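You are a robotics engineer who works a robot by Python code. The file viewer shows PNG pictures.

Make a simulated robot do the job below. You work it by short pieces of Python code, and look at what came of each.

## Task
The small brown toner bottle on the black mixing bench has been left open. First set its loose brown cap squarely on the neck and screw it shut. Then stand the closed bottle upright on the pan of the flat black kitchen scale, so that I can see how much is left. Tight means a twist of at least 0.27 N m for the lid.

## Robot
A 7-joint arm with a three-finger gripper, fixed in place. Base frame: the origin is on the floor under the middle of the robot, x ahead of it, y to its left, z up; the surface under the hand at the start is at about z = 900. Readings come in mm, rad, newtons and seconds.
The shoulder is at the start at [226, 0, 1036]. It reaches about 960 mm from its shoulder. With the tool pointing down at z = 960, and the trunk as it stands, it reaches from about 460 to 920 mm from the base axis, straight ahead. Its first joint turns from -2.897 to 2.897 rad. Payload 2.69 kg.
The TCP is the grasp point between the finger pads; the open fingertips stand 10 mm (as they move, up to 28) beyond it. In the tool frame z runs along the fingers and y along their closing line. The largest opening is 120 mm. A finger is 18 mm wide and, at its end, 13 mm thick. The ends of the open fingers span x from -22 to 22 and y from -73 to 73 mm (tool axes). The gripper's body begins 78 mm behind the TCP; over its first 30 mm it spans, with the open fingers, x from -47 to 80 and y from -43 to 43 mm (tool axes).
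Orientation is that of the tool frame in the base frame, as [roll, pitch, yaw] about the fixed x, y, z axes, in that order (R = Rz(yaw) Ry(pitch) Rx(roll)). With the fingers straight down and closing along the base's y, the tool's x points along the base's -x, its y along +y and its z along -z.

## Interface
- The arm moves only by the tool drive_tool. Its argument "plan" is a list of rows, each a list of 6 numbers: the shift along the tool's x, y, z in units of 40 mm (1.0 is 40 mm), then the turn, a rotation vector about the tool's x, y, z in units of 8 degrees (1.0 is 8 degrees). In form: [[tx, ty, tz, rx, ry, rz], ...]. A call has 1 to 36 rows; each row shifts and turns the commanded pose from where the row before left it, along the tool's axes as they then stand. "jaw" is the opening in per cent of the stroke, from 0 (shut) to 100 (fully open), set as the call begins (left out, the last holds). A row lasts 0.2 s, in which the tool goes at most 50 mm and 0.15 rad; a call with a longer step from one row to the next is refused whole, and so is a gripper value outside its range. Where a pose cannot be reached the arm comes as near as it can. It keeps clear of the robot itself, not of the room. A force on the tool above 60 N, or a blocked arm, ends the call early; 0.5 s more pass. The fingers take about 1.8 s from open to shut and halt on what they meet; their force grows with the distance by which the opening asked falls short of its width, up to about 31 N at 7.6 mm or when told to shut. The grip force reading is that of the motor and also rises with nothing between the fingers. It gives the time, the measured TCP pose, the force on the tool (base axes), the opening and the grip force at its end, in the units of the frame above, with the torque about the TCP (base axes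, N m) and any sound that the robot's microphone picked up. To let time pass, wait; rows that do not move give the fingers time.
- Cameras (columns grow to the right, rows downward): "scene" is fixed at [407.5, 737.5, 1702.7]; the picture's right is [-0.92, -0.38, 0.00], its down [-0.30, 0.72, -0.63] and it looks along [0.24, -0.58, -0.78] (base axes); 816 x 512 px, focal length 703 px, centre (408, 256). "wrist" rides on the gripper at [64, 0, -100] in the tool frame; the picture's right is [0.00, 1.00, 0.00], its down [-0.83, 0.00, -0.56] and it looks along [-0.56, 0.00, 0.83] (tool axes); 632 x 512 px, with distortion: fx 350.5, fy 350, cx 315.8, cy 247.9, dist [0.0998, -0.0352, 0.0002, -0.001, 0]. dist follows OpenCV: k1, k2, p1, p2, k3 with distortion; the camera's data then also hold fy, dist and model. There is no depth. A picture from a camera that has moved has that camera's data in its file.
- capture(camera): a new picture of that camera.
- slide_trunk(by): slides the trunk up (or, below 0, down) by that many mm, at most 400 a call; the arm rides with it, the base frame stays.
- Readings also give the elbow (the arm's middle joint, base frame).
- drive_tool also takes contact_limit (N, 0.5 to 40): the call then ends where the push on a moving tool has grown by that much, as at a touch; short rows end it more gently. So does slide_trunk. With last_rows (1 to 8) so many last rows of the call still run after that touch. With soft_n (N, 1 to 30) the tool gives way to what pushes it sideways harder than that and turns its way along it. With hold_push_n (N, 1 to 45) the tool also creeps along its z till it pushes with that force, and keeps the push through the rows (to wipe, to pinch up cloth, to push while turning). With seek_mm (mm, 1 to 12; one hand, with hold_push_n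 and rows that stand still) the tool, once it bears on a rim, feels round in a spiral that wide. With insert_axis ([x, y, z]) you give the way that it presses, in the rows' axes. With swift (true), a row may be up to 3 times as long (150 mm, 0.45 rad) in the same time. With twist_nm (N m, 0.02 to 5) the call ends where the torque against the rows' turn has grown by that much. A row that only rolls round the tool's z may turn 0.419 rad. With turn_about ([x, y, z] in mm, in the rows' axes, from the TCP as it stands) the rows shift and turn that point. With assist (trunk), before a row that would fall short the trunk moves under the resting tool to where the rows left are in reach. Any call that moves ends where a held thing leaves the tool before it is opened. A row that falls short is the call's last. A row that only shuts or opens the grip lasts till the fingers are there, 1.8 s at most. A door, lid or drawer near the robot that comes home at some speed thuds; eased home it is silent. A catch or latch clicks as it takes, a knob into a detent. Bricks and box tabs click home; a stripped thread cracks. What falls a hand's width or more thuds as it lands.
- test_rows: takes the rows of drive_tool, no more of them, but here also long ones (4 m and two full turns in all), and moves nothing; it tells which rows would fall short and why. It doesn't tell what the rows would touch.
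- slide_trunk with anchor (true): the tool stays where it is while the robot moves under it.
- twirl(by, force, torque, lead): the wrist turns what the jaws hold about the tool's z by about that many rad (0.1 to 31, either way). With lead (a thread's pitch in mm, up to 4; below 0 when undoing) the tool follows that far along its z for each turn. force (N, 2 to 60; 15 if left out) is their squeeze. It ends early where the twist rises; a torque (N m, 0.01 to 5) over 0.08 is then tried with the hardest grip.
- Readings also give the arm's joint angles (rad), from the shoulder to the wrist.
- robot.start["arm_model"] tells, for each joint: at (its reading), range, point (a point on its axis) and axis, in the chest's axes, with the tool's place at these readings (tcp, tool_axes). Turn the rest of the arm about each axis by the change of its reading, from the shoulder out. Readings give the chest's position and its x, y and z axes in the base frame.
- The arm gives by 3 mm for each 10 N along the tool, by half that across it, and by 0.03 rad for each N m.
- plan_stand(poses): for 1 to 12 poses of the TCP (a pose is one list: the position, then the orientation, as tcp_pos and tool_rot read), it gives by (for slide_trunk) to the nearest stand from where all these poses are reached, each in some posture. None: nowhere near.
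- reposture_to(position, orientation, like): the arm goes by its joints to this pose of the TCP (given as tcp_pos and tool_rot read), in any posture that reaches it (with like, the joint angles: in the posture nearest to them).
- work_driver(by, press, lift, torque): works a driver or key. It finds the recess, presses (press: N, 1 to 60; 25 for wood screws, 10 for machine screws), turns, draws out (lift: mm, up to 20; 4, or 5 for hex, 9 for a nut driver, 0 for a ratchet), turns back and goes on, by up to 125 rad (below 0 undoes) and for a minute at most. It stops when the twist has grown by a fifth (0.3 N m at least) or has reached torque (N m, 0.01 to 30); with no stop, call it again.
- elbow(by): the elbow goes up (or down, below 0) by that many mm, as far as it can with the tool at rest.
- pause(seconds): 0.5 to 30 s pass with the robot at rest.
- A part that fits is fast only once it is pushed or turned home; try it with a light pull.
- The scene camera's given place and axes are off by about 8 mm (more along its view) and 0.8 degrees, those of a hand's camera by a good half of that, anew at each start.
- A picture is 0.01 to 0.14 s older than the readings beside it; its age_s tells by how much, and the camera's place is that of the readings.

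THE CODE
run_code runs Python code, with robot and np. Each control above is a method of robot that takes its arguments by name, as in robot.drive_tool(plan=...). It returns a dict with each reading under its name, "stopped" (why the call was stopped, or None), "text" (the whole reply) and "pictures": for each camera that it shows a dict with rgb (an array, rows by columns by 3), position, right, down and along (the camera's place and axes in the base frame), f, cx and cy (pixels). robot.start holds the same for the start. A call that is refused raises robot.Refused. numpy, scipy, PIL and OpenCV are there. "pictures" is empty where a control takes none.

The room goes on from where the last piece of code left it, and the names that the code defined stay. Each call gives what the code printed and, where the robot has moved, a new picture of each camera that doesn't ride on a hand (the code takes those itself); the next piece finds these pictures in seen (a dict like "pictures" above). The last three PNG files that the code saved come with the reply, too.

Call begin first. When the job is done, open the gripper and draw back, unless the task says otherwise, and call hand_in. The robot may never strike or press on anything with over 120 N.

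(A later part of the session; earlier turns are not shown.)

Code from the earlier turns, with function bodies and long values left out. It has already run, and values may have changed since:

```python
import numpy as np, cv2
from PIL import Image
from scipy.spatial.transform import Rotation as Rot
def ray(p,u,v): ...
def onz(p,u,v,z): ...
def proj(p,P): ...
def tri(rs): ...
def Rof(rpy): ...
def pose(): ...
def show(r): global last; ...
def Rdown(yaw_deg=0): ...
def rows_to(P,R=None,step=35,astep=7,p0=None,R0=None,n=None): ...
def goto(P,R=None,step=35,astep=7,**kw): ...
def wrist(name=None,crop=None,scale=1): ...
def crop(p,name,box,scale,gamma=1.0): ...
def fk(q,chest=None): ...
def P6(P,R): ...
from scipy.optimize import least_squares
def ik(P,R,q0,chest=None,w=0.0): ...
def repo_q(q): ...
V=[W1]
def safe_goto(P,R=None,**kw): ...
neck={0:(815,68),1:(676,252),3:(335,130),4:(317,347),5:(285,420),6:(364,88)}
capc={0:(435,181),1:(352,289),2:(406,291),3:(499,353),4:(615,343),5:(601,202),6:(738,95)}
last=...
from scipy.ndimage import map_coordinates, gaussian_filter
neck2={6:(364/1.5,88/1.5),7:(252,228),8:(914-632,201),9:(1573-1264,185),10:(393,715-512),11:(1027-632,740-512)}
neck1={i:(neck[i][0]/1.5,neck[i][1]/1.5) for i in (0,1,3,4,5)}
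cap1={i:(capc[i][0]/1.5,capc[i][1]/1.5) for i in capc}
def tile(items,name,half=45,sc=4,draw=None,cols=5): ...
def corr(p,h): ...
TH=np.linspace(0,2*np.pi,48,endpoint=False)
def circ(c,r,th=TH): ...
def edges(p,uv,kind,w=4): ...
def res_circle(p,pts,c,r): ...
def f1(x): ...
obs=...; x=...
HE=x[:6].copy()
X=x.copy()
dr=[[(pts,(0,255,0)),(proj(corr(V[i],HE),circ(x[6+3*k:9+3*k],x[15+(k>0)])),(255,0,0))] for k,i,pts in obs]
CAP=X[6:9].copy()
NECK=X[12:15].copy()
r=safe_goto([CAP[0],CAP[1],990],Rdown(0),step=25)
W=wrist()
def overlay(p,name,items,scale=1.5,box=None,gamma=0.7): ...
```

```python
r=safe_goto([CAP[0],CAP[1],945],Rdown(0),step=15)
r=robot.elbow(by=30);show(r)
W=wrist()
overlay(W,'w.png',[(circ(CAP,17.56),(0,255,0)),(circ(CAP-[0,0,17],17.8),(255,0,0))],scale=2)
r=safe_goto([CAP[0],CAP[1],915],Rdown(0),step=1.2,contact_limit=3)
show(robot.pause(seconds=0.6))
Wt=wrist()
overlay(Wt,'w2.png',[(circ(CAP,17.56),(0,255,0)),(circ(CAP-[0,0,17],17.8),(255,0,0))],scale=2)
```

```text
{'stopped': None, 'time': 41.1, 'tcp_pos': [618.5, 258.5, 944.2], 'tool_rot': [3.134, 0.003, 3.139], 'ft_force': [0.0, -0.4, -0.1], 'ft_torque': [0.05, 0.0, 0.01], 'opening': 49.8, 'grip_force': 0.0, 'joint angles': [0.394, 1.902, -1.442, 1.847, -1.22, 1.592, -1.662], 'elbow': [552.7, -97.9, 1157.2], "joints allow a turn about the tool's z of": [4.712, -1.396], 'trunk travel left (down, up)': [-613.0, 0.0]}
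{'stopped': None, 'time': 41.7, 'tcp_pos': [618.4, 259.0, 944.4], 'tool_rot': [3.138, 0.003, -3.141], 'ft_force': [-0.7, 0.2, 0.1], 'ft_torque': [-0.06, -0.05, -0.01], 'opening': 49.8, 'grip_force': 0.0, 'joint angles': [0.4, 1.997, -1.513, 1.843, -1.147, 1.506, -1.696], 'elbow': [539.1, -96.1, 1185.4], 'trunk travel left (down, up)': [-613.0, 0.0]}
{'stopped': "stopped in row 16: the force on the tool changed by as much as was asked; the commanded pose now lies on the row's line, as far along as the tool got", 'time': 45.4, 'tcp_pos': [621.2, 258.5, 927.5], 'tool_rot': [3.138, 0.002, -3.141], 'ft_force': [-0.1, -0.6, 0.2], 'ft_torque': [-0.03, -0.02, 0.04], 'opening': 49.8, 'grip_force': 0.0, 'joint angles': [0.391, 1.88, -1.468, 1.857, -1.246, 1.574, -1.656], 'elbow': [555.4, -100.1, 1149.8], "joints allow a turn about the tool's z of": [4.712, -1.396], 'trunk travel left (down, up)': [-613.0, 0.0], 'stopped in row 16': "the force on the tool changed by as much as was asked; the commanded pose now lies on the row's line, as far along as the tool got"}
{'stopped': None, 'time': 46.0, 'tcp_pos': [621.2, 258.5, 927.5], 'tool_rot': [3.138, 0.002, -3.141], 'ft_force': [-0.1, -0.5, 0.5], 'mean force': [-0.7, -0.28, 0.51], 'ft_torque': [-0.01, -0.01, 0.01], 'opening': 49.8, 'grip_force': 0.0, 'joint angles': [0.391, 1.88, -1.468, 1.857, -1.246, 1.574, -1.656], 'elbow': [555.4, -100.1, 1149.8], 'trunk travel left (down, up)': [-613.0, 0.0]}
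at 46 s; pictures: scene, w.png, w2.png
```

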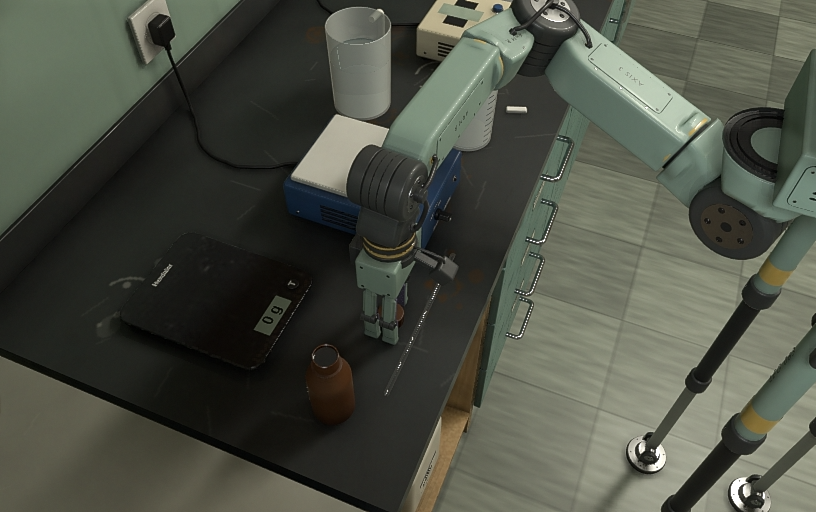

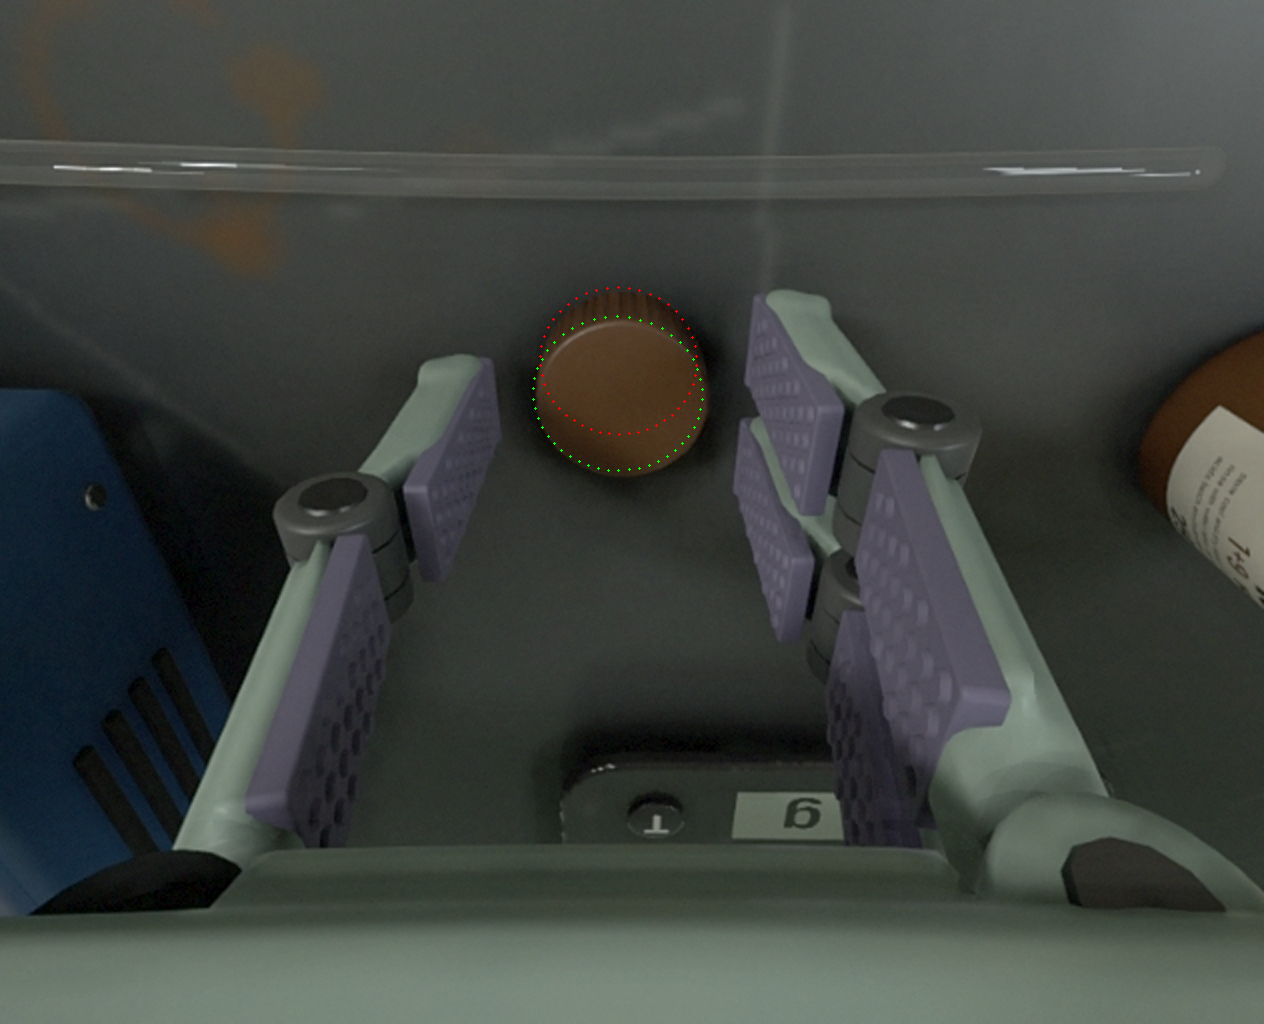

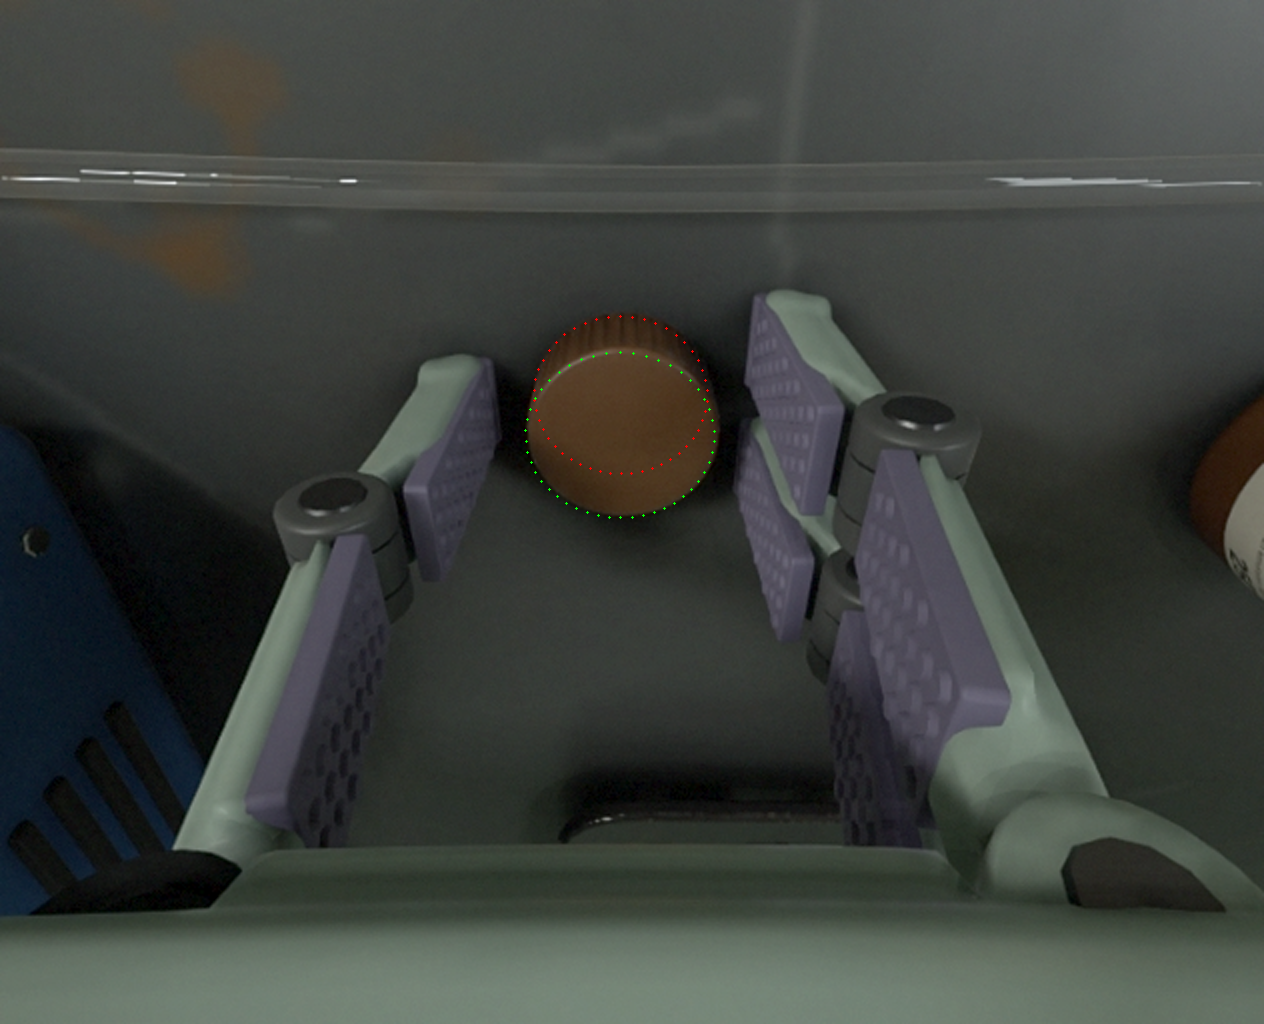

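```python
def settle(P,R,tol=0.5,n=3,**kw):
    for i in range(n):
        p,Rc=pose()
        if np.linalg.norm(p-P)<tol and np.linalg.norm(Rot.from_matrix(Rc.T@R).as_rotvec())<0.004: break
        global last
        last=robot.drive_tool(plan=rows_to(P,R,step=10)+[[0]*6]*2,**kw)
        if last['stopped']: print(last['stopped']);break
    print('at',last['tcp_pos'],last['tool_rot'])
settle(np.array([CAP[0]+0.3,CAP[1],930.5]),Rdown(0))
r=robot.drive_tool(plan=[[0]*6]*4,jaw=33);show(r)
r=robot.drive_tool(plan=[[0]*6]*6,jaw=0);show(r)
show(robot.pause(seconds=0.6))
Wg=wrist()
overlay(Wg,'w.png',[(circ(CAP,17.56),(0,255,0)),(circ(CAP-[0,0,17],17.8),(255,0,0))],scale=2)
```

```text
at [619.4, 261.2, 930.6] [-3.136, 0.006, 3.14]
{'stopped': None, 'time': 49.2, 'tcp_pos': [619.4, 261.2, 930.6], 'tool_rot': [-3.137, 0.006, -3.134], 'ft_force': [0.0, 0.4, -0.2], 'mean force': [-0.13, -0.08, -0.07], 'ft_torque': [-0.02, 0.0, -0.01], 'opening': 40.0, 'grip_force': 0.0, 'joint angles': [0.38, 1.887, -1.468, 1.852, -1.244, 1.583, -1.66], 'elbow': [555.4, -93.0, 1151.4], "joints allow a turn about the tool's z of": [4.712, -1.396], 'trunk travel left (down, up)': [-613.0, 0.0]}
{'stopped': None, 'time': 51.0, 'tcp_pos': [619.4, 261.2, 930.6], 'tool_rot': [-3.137, 0.006, -3.134], 'ft_force': [0.3, 0.0, 0.7], 'mean force': [0.09, -0.06, 0.06], 'ft_torque': [0.04, -0.02, 0.0], 'opening': 34.6, 'grip_force': 31.0, 'joint angles': [0.38, 1.887, -1.468, 1.852, -1.244, 1.581, -1.66], 'elbow': [553.3, -93.8, 1152.8], "joints allow a turn about the tool's z of": [4.712, -1.396], 'trunk travel left (down, up)': [-613.0, 0.0]}
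{'stopped': None, 'time': 51.6, 'tcp_pos': [619.4, 261.2, 930.6], 'tool_rot': [-3.137, 0.006, -3.134], 'ft_force': [0.3, -0.3, 0.1], 'mean force': [0.14, -0.15, 0.09], 'ft_torque': [0.01, 0.0, -0.02], 'opening': 34.6, 'grip_force': 31.3, 'joint angles': [0.38, 1.887, -1.468, 1.852, -1.244, 1.581, -1.66], 'elbow': [553.3, -93.8, 1152.8], 'trunk travel left (down, up)': [-613.0, 0.0]}
at 52 s; pictures: scene, w.png
```

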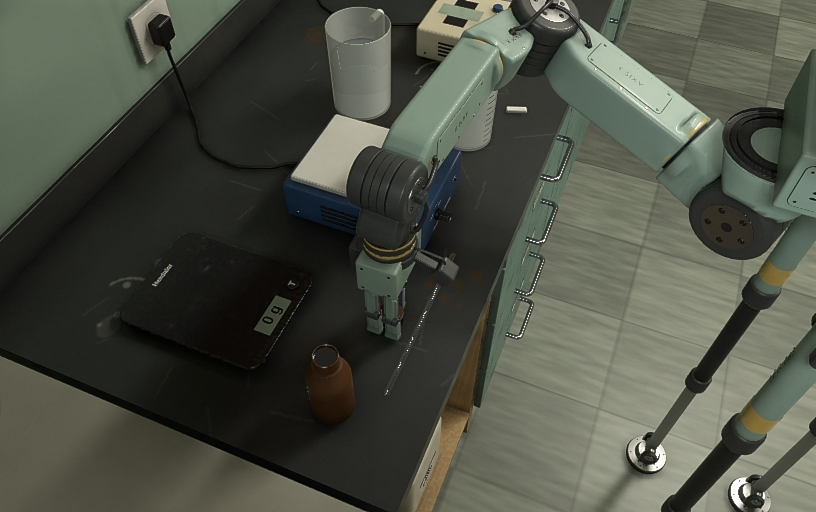

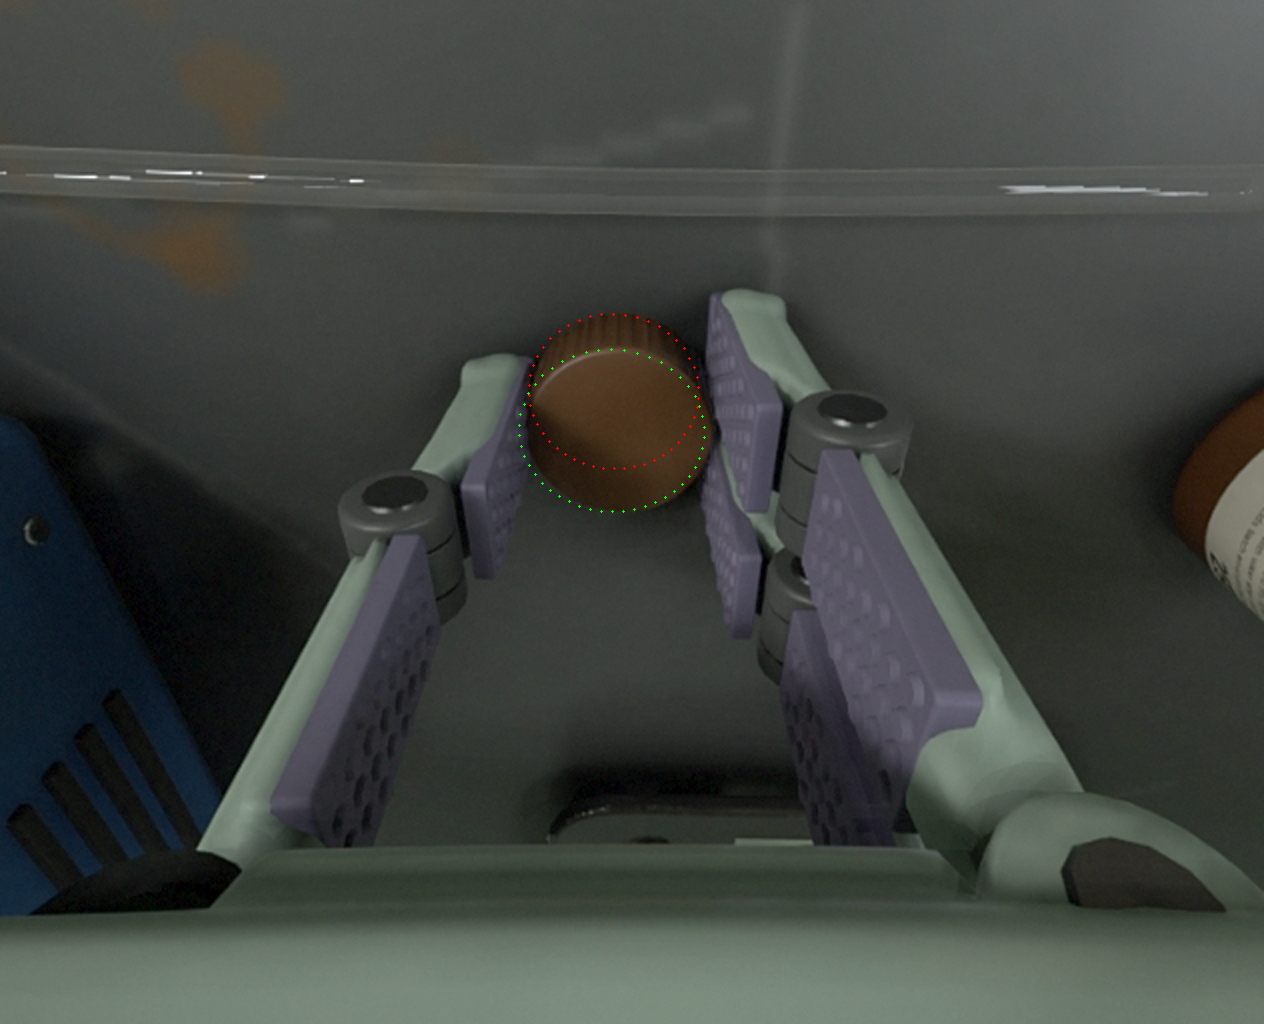

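```python
def fit_circle(p,c,r,kind,free='xy',ws=(4,2.5,2),mask=None):
    q=corr(p,HE);c=np.array(c,float)
    for w in ws:
        pts=edges(p,proj(q,circ(c,r)),kind,w)
        if mask is not None: pts=pts[mask(pts)]
        s=least_squares(lambda x:res_circle(q,pts,np.r_[x,c[2]],r),c[:2],loss='soft_l1',f_scale=0.5)
        c[:2]=s.x
    return c,np.median(abs(s.fun))
c,e=fit_circle(Wg,CAP,17.56,'edge');Pg,Rg=pose()
capT=Rg.T@(c-Pg);print('cap in tool',capT,e)
r=safe_goto([CAP[0],CAP[1],960],Rdown(0),step=8)
r=safe_goto([CAP[0],CAP[1],1100],Rdown(0),step=25)
r=safe_goto([NECK[0]+12,NECK[1]-25,1100],Rdown(45),step=20)
show(robot.elbow(by=30))
show(robot.pause(seconds=0.6))
W=wrist();p,R=pose()
c,e=fit_circle(W,p+R@capT,17.56,'edge');print('cap in tool',R.T@(c-p),e)
overlay(W,'w.png',[(circ(p+R@capT,17.56),(0,255,0)),(circ(NECK,14.75),(255,0,0))],scale=2)
```

```text
cap in tool [ 0.    0.31 17.5 ] 0.6569153759521953
{'stopped': None, 'time': 52.8, 'tcp_pos': [620.8, 259.1, 959.2], 'tool_rot': [-3.136, -0.002, 3.14], 'ft_force': [-0.2, -0.6, -0.5], 'ft_torque': [0.01, 0.02, 0.0], 'opening': 34.6, 'grip_force': 31.1, 'joint angles': [0.382, 1.918, -1.424, 1.815, -1.197, 1.628, -1.672], 'elbow': [551.7, -94.3, 1161.5], "joints allow a turn about the tool's z of": [4.712, -1.396], 'trunk travel left (down, up)': [-613.0, 0.0]}
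{'stopped': None, 'time': 54.5, 'tcp_pos': [619.4, 260.0, 1099.9], 'tool_rot': [3.141, -0.005, 3.14], 'ft_force': [-0.5, 0.3, 1.0], 'ft_torque': [-0.03, -0.01, -0.01], 'opening': 34.6, 'grip_force': 30.5, 'joint angles': [0.34, 2.073, -1.251, 1.573, -1.038, 1.848, -1.749], 'elbow': [530.0, -73.8, 1218.8], "joints allow a turn about the tool's z of": [4.712, -1.222], 'trunk travel left (down, up)': [-613.0, 0.0]}
{'stopped': None, 'time': 56.4, 'tcp_pos': [645.7, 381.3, 1101.2], 'tool_rot': [3.142, 0.006, -2.358], 'ft_force': [0.6, -0.2, 1.0], 'ft_torque': [0.01, -0.02, -0.02], 'opening': 34.6, 'grip_force': 30.6, 'joint angles': [-0.087, 2.009, -1.34, 1.164, -1.237, 1.932, -2.562], 'elbow': [543.1, 62.6, 1194.9], "joints allow a turn about the tool's z of": [5.585, -0.349], 'trunk travel left (down, up)': [-613.0, 0.0]}
{'stopped': None, 'time': 57.1, 'tcp_pos': [645.5, 381.2, 1101.3], 'tool_rot': [-3.14, 0.007, -2.359], 'ft_force': [0.7, -1.1, 0.4], 'ft_torque': [0.0, 0.0, 0.01], 'opening': 34.6, 'grip_force': 30.7, 'joint angles': [-0.068, 2.126, -1.51, 1.164, -1.075, 1.826, -2.609], 'elbow': [527.5, 55.8, 1226.8], 'trunk travel left (down, up)': [-613.0, 0.0]}
{'stopped': None, 'time': 57.7, 'tcp_pos': [645.7, 381.2, 1101.4], 'tool_rot': [-3.141, 0.007, -2.359], 'ft_force': [0.2, -0.7, 0.0], 'mean force': [0.21, 0.56, 0.0], 'ft_torque': [-0.03, 0.03, 0.01], 'opening': 34.6, 'grip_force': 30.8, 'joint angles': [-0.066, 2.124, -1.508, 1.164, -1.075, 1.826, -2.609], 'elbow': [529.6, 55.4, 1226.2], 'trunk travel left (down, up)': [-613.0, 0.0]}
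cap in tool [-1.74  0.4  17.51] 0.8179223382416578
at 58 s; pictures: scene, w.png
```

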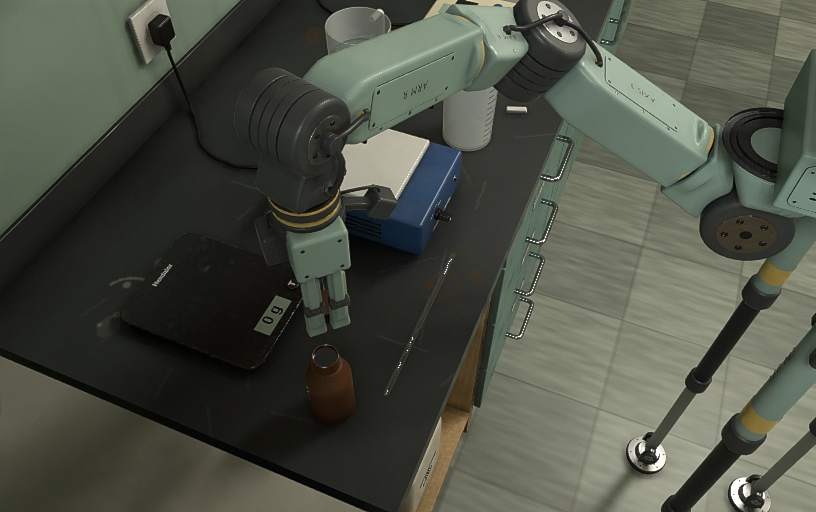

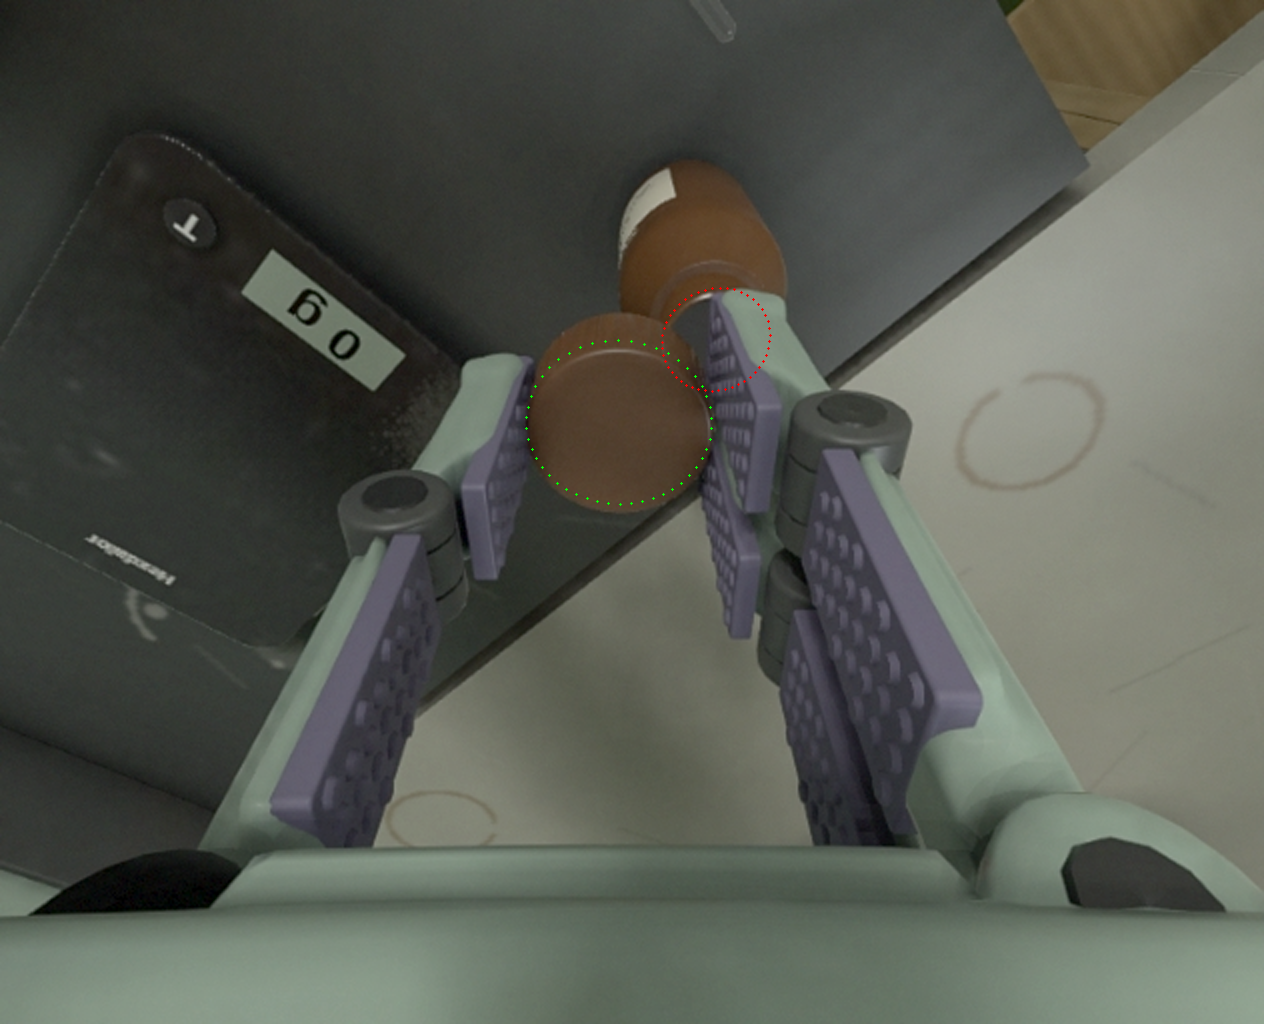

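```python
for v in V+[Wt,Wg,W]:
    p,R=v['tcp']
    B=np.stack([v['right'],v['down'],v['along']],1)
    B0=np.array([[0,1,0],[-.8305,0,-.557],[-.557,0,.8305]]).T
    print(R.T@(v['position']-p),np.degrees(Rot.from_matrix(B0.T@R.T@B).as_rotvec()))
for i in range(3):
    w=wrist();print(w['position'],w['along'],w['age_s'])
```

```text
[  63.8     0.44 -100.37] [ 0.18  0.09 -0.15]
[ 63.4    2.24 -99.41] [ 0.4   0.26 -0.06]
[ 65.84  -0.96 -99.64] [ 0.12  0.4  -0.22]
[ 65.8   -0.45 -98.63] [ 0.14  0.06 -0.22]
[ 65.73  -1.16 -99.76] [ 0.16  0.1  -0.15]
[ 64.3   -0.33 -98.74] [ 0.02  0.23 -0.3 ]
[  64.6    -0.47 -101.26] [ 0.06  0.18 -0.27]
[  65.      0.56 -100.03] [ 0.09  0.16 -0.28]
[ 64.26  -1.12 -97.68] [-0.02  0.23 -0.21]
[ 65.27  -1.08 -99.26] [-0.02  0.15 -0.08]
[ 65.41   0.03 -99.23] [ 0.1   0.15 -0.16]
[ 63.64  -0.11 -98.6 ] [ 0.09  0.16 -0.21]
[ 65.7    1.   -99.13] [ 0.15  0.19 -0.17]
[ 64.51  -0.06 -98.89] [ 0.17  0.21 -0.12]
[ 63.3   -0.03 -99.75] [ 0.17  0.21 -0.11]
[ 600.3  336.1 1200.7] [ 0.4   0.4  -0.83] 0.034
[ 600.3  336.1 1200.7] [ 0.4   0.4  -0.83] 0.034
[ 600.3  336.1 1200.7] [ 0.4   0.4  -0.83] 0.034
at 58 s; pictures: none, as the robot has not moved
```

```python
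allv=V+[Wt,Wg,W]
def Bof(v):
    B=np.stack([v['right'],v['down'],v['along']],1);u,_,vt=np.linalg.svd(B);return u@vt
OFF=np.mean([v['tcp'][1].T@(v['position']-v['tcp'][0]) for v in allv],0)
BT=Rot.from_matrix([v['tcp'][1].T@Bof(v) for v in allv]).mean().as_matrix()
print(OFF,BT)
def campose(v):
    R=Bof(v)@BT.T
    return v['position']-R@OFF,R
def fromtcp(v):
    q=dict(v);p,R=v['tcp'];q['position']=p+R@OFF;q['right'],q['down'],q['along']=(R@BT).T;return q
for name,fn in (('cam',lambda v:v),('tcp',fromtcp)):
    def f3(x):
        h=x[:6];o=[]
        for k,i,pts in obs:
            if k==0:o+=list(res_circle(corr(fn(V[i]),h),pts,x[6:9],x[9]))
        return np.r_[o,h[:3]/4*3,h[3:]/0.008*3]
    s=least_squares(f3,np.r_[X[:9],17.5],loss='soft_l1',f_scale=0.5);print(name,s.x[:3],np.degrees(s.x[3:6]),s.x[6:],np.median(abs(s.fun)))
for w in (Wg,W):
    p,R=campose(w);c,e=fit_circle(w,p+R@np.array([-1,0.3,17.0]),17.56,'edge');print(p,w['tcp'][0],'cap in tool',R.T@(c-p),e)
print(campose(Wt)[0],campose(Wg)[0])
```

```text
[ 64.7   -0.1  -99.36] [[ 0.   -0.83 -0.56]
 [ 1.    0.    0.  ]
 [-0.   -0.56  0.83]]
cam [-0.3   0.67 -0.29] [-0.18  0.5   0.33] [619.24 260.4  913.72  17.5 ] 0.4223648243087398
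tcp [ 3.12  0.29 -0.08] [-0.08  0.   -0.03] [620.14 259.25 911.    17.6 ] 0.4298547267273144
[619.51 261.29 930.08] [619.4 261.2 930.6] cap in tool [ 0.09  0.19 16.99] 0.6439295736994113
[ 646.53  382.22 1101.74] [ 645.7  381.2 1101.4] cap in tool [ 0.03  0.26 16.99] 0.6125458684225205
[620.15 259.6  927.24] [619.51 261.29 930.08]
at 58 s; pictures: none, as the robot has not moved
```

```python
def est():
    w=wrist();p1,R1=campose(w);p2,R2=pose()
    R=Rot.from_matrix([R1,R2]).mean().as_matrix();p=(p1+p2)/2
    q=dict(w);q['position']=p+R@OFF;q['right'],q['down'],q['along']=(R@BT).T
    return p,R,q
Ry=Rdown(45)
r=safe_goto(NECK+np.array([0,0,1080-NECK[2]])-Ry[:,0]*28,Ry,step=15)
last=robot.pause(seconds=0.6)
p,R,W=est()
c,e=fit_circle(W,NECK,14.75,'ridge');print('neck',c,e,p)
overlay(W,'w.png',[(circ(c,14.75),(0,255,0)),(circ(NECK,14.75),(255,0,0))],scale=4,box=(200,40,440,280))
```

```text
{'stopped': None, 'time': 58.8, 'tcp_pos': [653.6, 425.1, 1078.9], 'tool_rot': [3.14, 0.001, -2.353], 'ft_force': [-0.8, 0.8, -0.1], 'ft_torque': [0.0, 0.01, 0.03], 'opening': 34.6, 'grip_force': 31.0, 'joint angles': [-0.22, 2.051, -1.531, 1.009, -1.175, 1.848, -2.634], 'elbow': [529.6, 104.1, 1201.6], "joints allow a turn about the tool's z of": [5.585, -0.349], 'trunk travel left (down, up)': [-613.0, 0.0]}
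neck [ 633.57  405.77 1018.22] 0.28396011683502065 [ 653.74  425.33 1078.9 ]
at 59 s; pictures: scene, w.png
```

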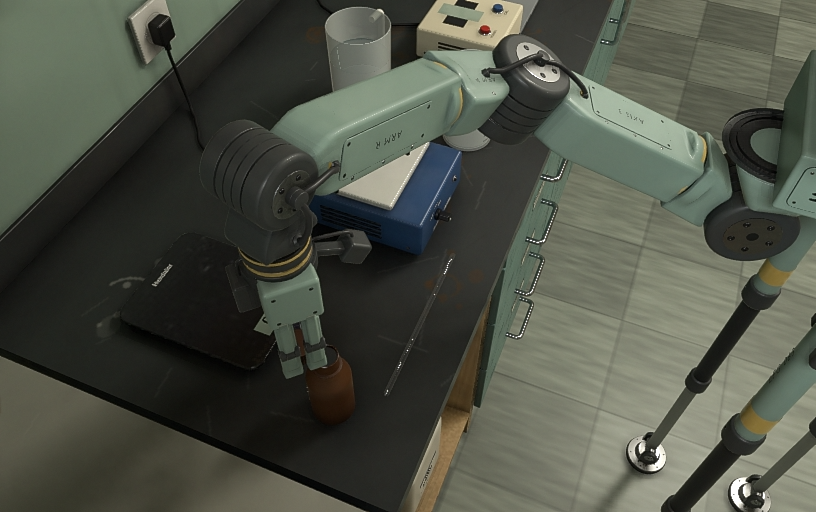

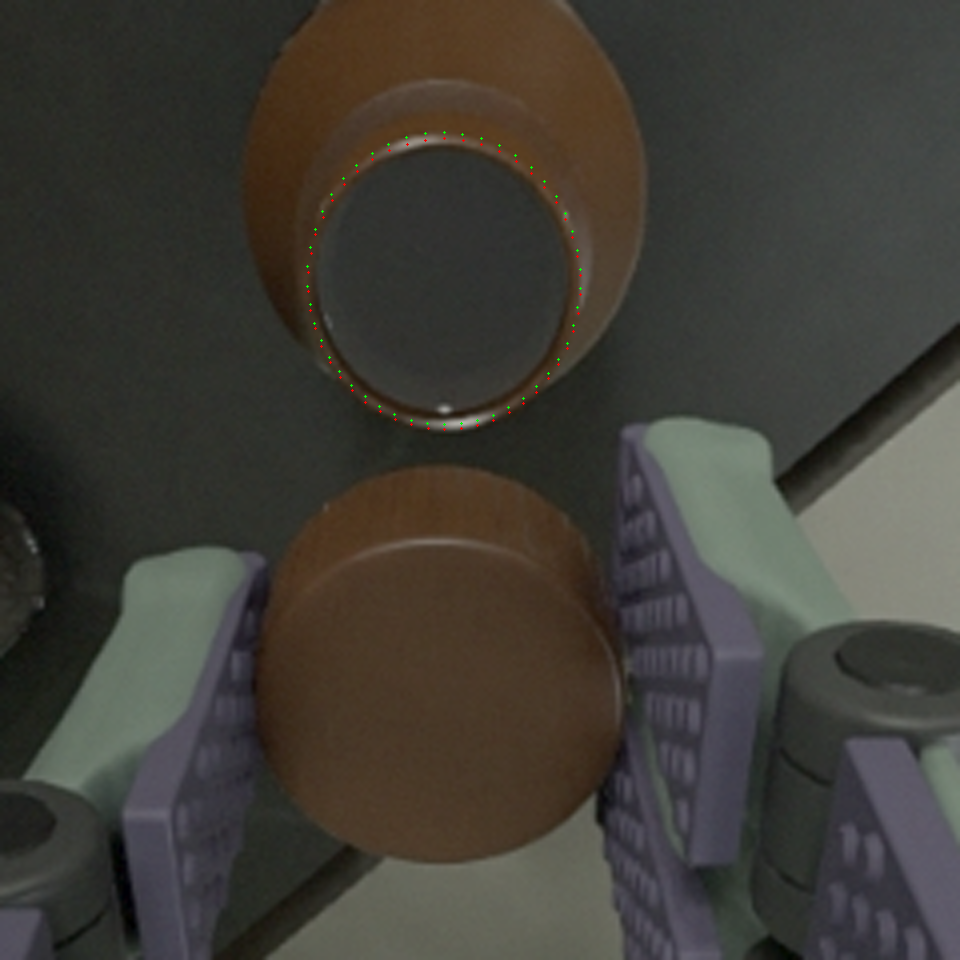

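```python
NECK=np.array([633.8,406.0,1018.2])
def servo(P,R,tol=0.5,n=4):
    global last
    for i in range(n):
        p,Rc,q=est()
        dr=Rot.from_matrix(Rc.T@R).as_rotvec()
        print('  err',np.array(P)-p,dr*1000)
        if np.linalg.norm((np.array(P)-p)[:2])<tol and abs(P[2]-p[2])<1.5 and np.linalg.norm(dr[:2])<0.006: break
        last=robot.drive_tool(plan=rows_to(P,R,step=10,p0=p,R0=Rc)+[[0]*6]*3)
        if last['stopped']: print(last['stopped']);break
    return est()
Ry=Rdown(50)
r=safe_goto([NECK[0],NECK[1],1066],Ry,step=10)
p,R,W=servo([NECK[0],NECK[1],1060],Ry,tol=0.7)
overlay(W,'w.png',[(circ(NECK,14.75),(255,0,0)),(circ(NECK-[0,0,17],18),(0,255,0))],scale=4,box=(200,40,440,280))
crop(robot.capture(camera='scene')['pictures']['scene'],'s.png',(270,290,390,440),6,0.7)
```

```text
{'stopped': None, 'time': 60.6, 'tcp_pos': [634.7, 406.6, 1067.1], 'tool_rot': [3.141, -0.002, -2.271], 'ft_force': [-0.6, 0.0, 0.7], 'ft_torque': [0.03, 0.01, 0.03], 'opening': 34.6, 'grip_force': 31.1, 'joint angles': [-0.119, 2.044, -1.482, 1.192, -1.15, 1.815, -2.627], 'elbow': [541.0, 71.1, 1199.6], "joints allow a turn about the tool's z of": [5.585, -0.349], 'trunk travel left (down, up)': [-613.0, 0.0]}
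  err [-0.93 -0.98 -7.04] [ 0.75 -0.74 -2.94]
  err [0.18 0.   0.66] [ 1.79 -1.21  5.92]
at 62 s; pictures: scene, w.png, s.png
```

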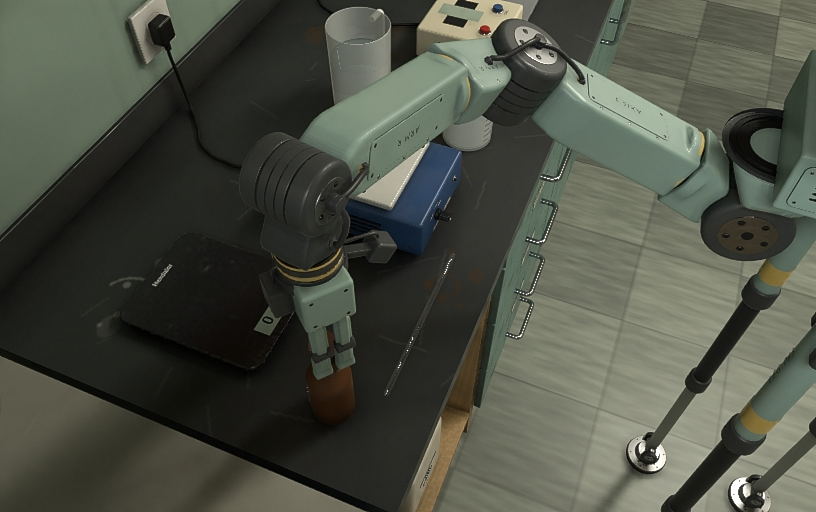

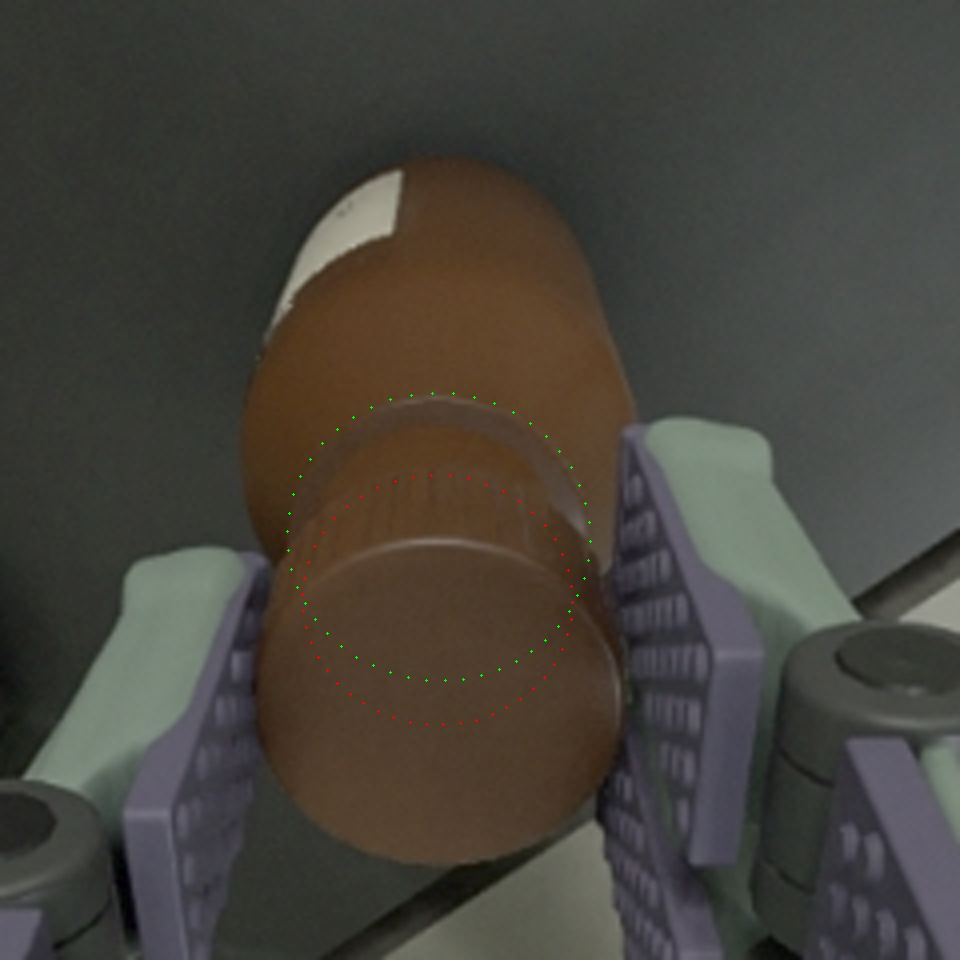

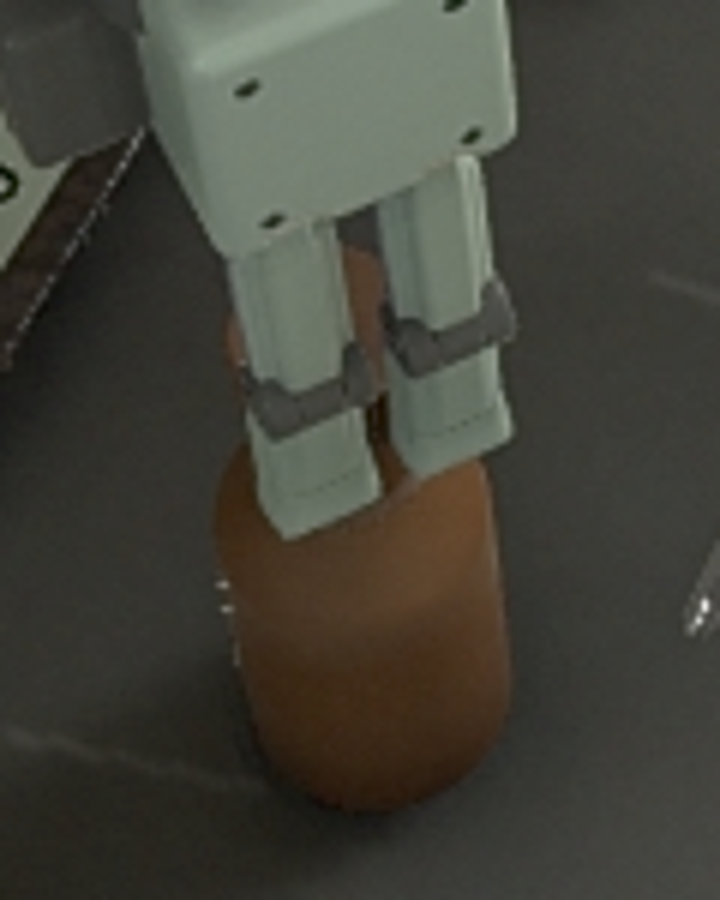

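```python
r=robot.drive_tool(plan=[[0,0,0.8/40,0,0,0]]*32,contact_limit=4);show(r)
show(robot.pause(seconds=0.8))
p,R,W=est();print(p)
overlay(W,'w.png',[(circ(NECK-[0,0,17],18),(0,255,0))],scale=4,box=(200,40,440,280))
crop(robot.capture(camera='scene')['pictures']['scene'],'s.png',(270,290,390,440),6,0.7)
```

```text
{'stopped': "stopped in row 27: the force on the tool changed by as much as was asked; the commanded pose now lies on the row's line, as far along as the tool got", 'time': 67.4, 'tcp_pos': [633.7, 404.8, 1042.5], 'tool_rot': [3.141, 0.001, -2.264], 'ft_force': [1.0, -0.1, 0.3], 'ft_torque': [0.05, 0.0, -0.04], 'opening': 34.6, 'grip_force': 30.8, 'joint angles': [-0.093, 2.012, -1.491, 1.258, -1.168, 1.773, -2.608], 'elbow': [546.0, 63.5, 1193.5], "joints allow a turn about the tool's z of": [5.585, -0.349], 'trunk travel left (down, up)': [-612.0, 1.0], 'stopped in row 27': "the force on the tool changed by as much as was asked; the commanded pose now lies on the row's line, as far along as the tool got"}
{'stopped': None, 'time': 68.3, 'tcp_pos': [633.7, 404.8, 1042.5], 'tool_rot': [3.141, 0.0, -2.264], 'ft_force': [0.7, 0.4, 0.1], 'mean force': [-0.1, -0.1, -0.22], 'ft_torque': [0.03, -0.05, 0.01], 'opening': 34.6, 'grip_force': 31.4, 'joint angles': [-0.093, 2.012, -1.491, 1.258, -1.168, 1.773, -2.608], 'elbow': [546.0, 63.5, 1193.5], 'trunk travel left (down, up)': [-612.0, 1.0]}
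[ 633.75  405.53 1041.98]
at 68 s; pictures: scene, w.png, s.png
```

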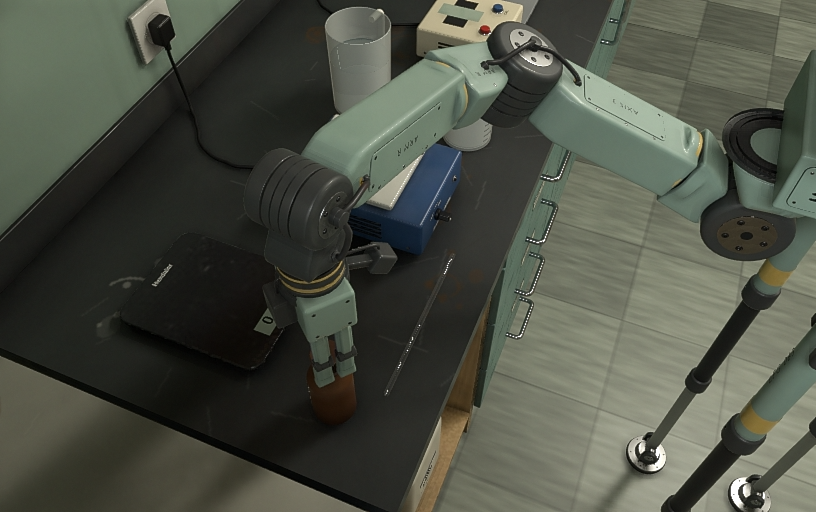

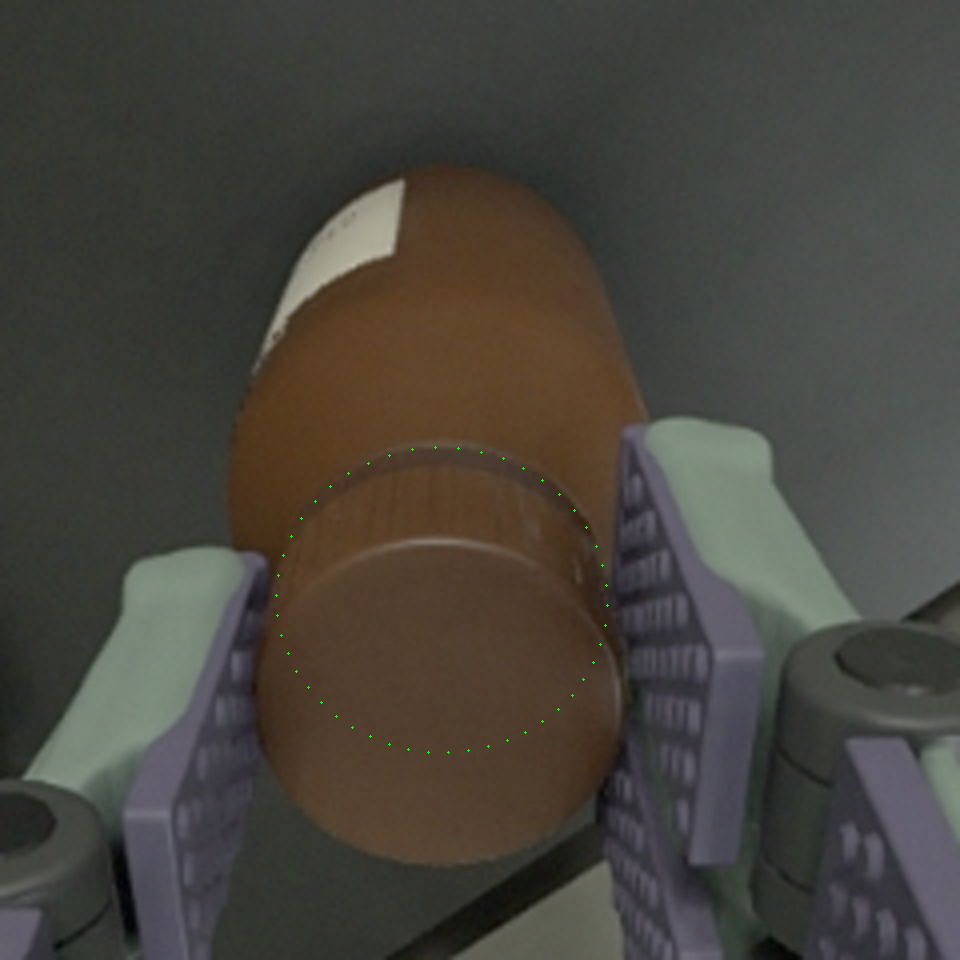

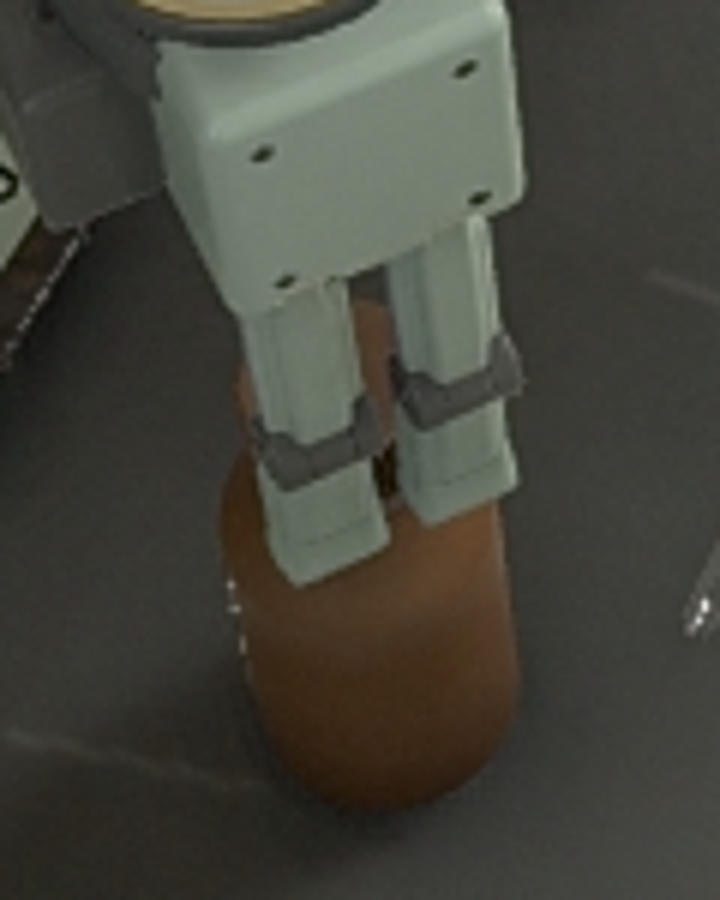

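```python
def unwrap(q,c,rad=27.0,z0=900,z1=1000):
    qq=corr(q,HE) if 'dist' in q else q
    az=np.radians(np.arange(-180,180,0.5));zs=np.arange(z1,z0,-0.5)
    A,Z=np.meshgrid(az,zs)
    P=np.stack([c[0]+rad*np.cos(A),c[1]+rad*np.sin(A),Z],-1).reshape(-1,3)
    uv=proj(qq,P).reshape(A.shape+(2,)).astype(np.float32)
    im=cv2.remap(q['rgb'],uv[...,0],uv[...,1],cv2.INTER_CUBIC)
    d=qq['position'][:2]-P[:,:2];vis=(d[:,0]*np.cos(A).ravel()+d[:,1]*np.sin(A).ravel()>0).reshape(A.shape)
    im=(255*np.clip(im/200.,0,1)**0.7).astype(np.uint8);im[~vis]=0
    im=np.ascontiguousarray(im)
    for a in range(-180,180,30):
        cv2.line(im,(2*(a+180),0),(2*(a+180),8),(0,255,0));cv2.putText(im,str(a),(2*(a+180)+2,18),0,0.35,(0,255,0))
    return im
def ft(n=12):
    F=[];T=[]
    global last
    for i in range(n):
        last=robot.pause(seconds=0.5);F.append(last['mean force']);T.append(last['ft_torque'])
    return np.mean(F,0),np.mean(T,0)
U=[unwrap(W,p)]
F0,T0=ft(8);print(F0,T0)
r=robot.drive_tool(plan=[[0]*6]*6,hold_push_n=8);show(r)
r=robot.drive_tool(plan=[[0,0,0,0,0,0.6]]*19,hold_push_n=8,twist_nm=0.15);show(r)
p,R,W=est();print(p);U.append(unwrap(W,p))
overlay(W,'w.png',[],scale=4,box=(200,40,440,280))
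Image.fromarray(np.vstack(U)).resize((1440,400*len(U))).save('u.png')
```

```text
[-0.04 -0.    0.07] [ 0.01 -0.03 -0.  ]
{'stopped': None, 'time': 73.8, 'tcp_pos': [633.4, 404.7, 1042.5], 'tool_rot': [3.14, 0.001, -2.265], 'ft_force': [-0.3, -1.2, 7.7], 'mean force': [-0.18, -0.7, 7.14], 'ft_torque': [-0.01, -0.03, 0.0], 'opening': 34.6, 'grip_force': 30.4, 'joint angles': [-0.093, 2.011, -1.491, 1.26, -1.169, 1.772, -2.608], 'elbow': [546.0, 63.5, 1193.5], "joints allow a turn about the tool's z of": [5.585, -0.349], 'trunk travel left (down, up)': [-612.0, 1.0]}
{'stopped': None, 'time': 78.0, 'tcp_pos': [631.7, 406.6, 1040.4], 'tool_rot': [3.14, 0.003, 2.429], 'ft_force': [0.3, 1.9, 8.1], 'ft_torque': [0.08, -0.12, 0.0], 'opening': 34.6, 'grip_force': 30.8, 'joint angles': [-0.094, 2.122, -1.646, 1.26, -1.023, 1.669, -1.068], 'elbow': [527.7, 65.0, 1220.8], "joints allow a turn about the tool's z of": [4.014, -1.92], 'trunk travel left (down, up)': [-612.0, 1.0]}
[ 632.32  406.26 1040.82]
at 78 s; pictures: scene, w.png, u.png
```

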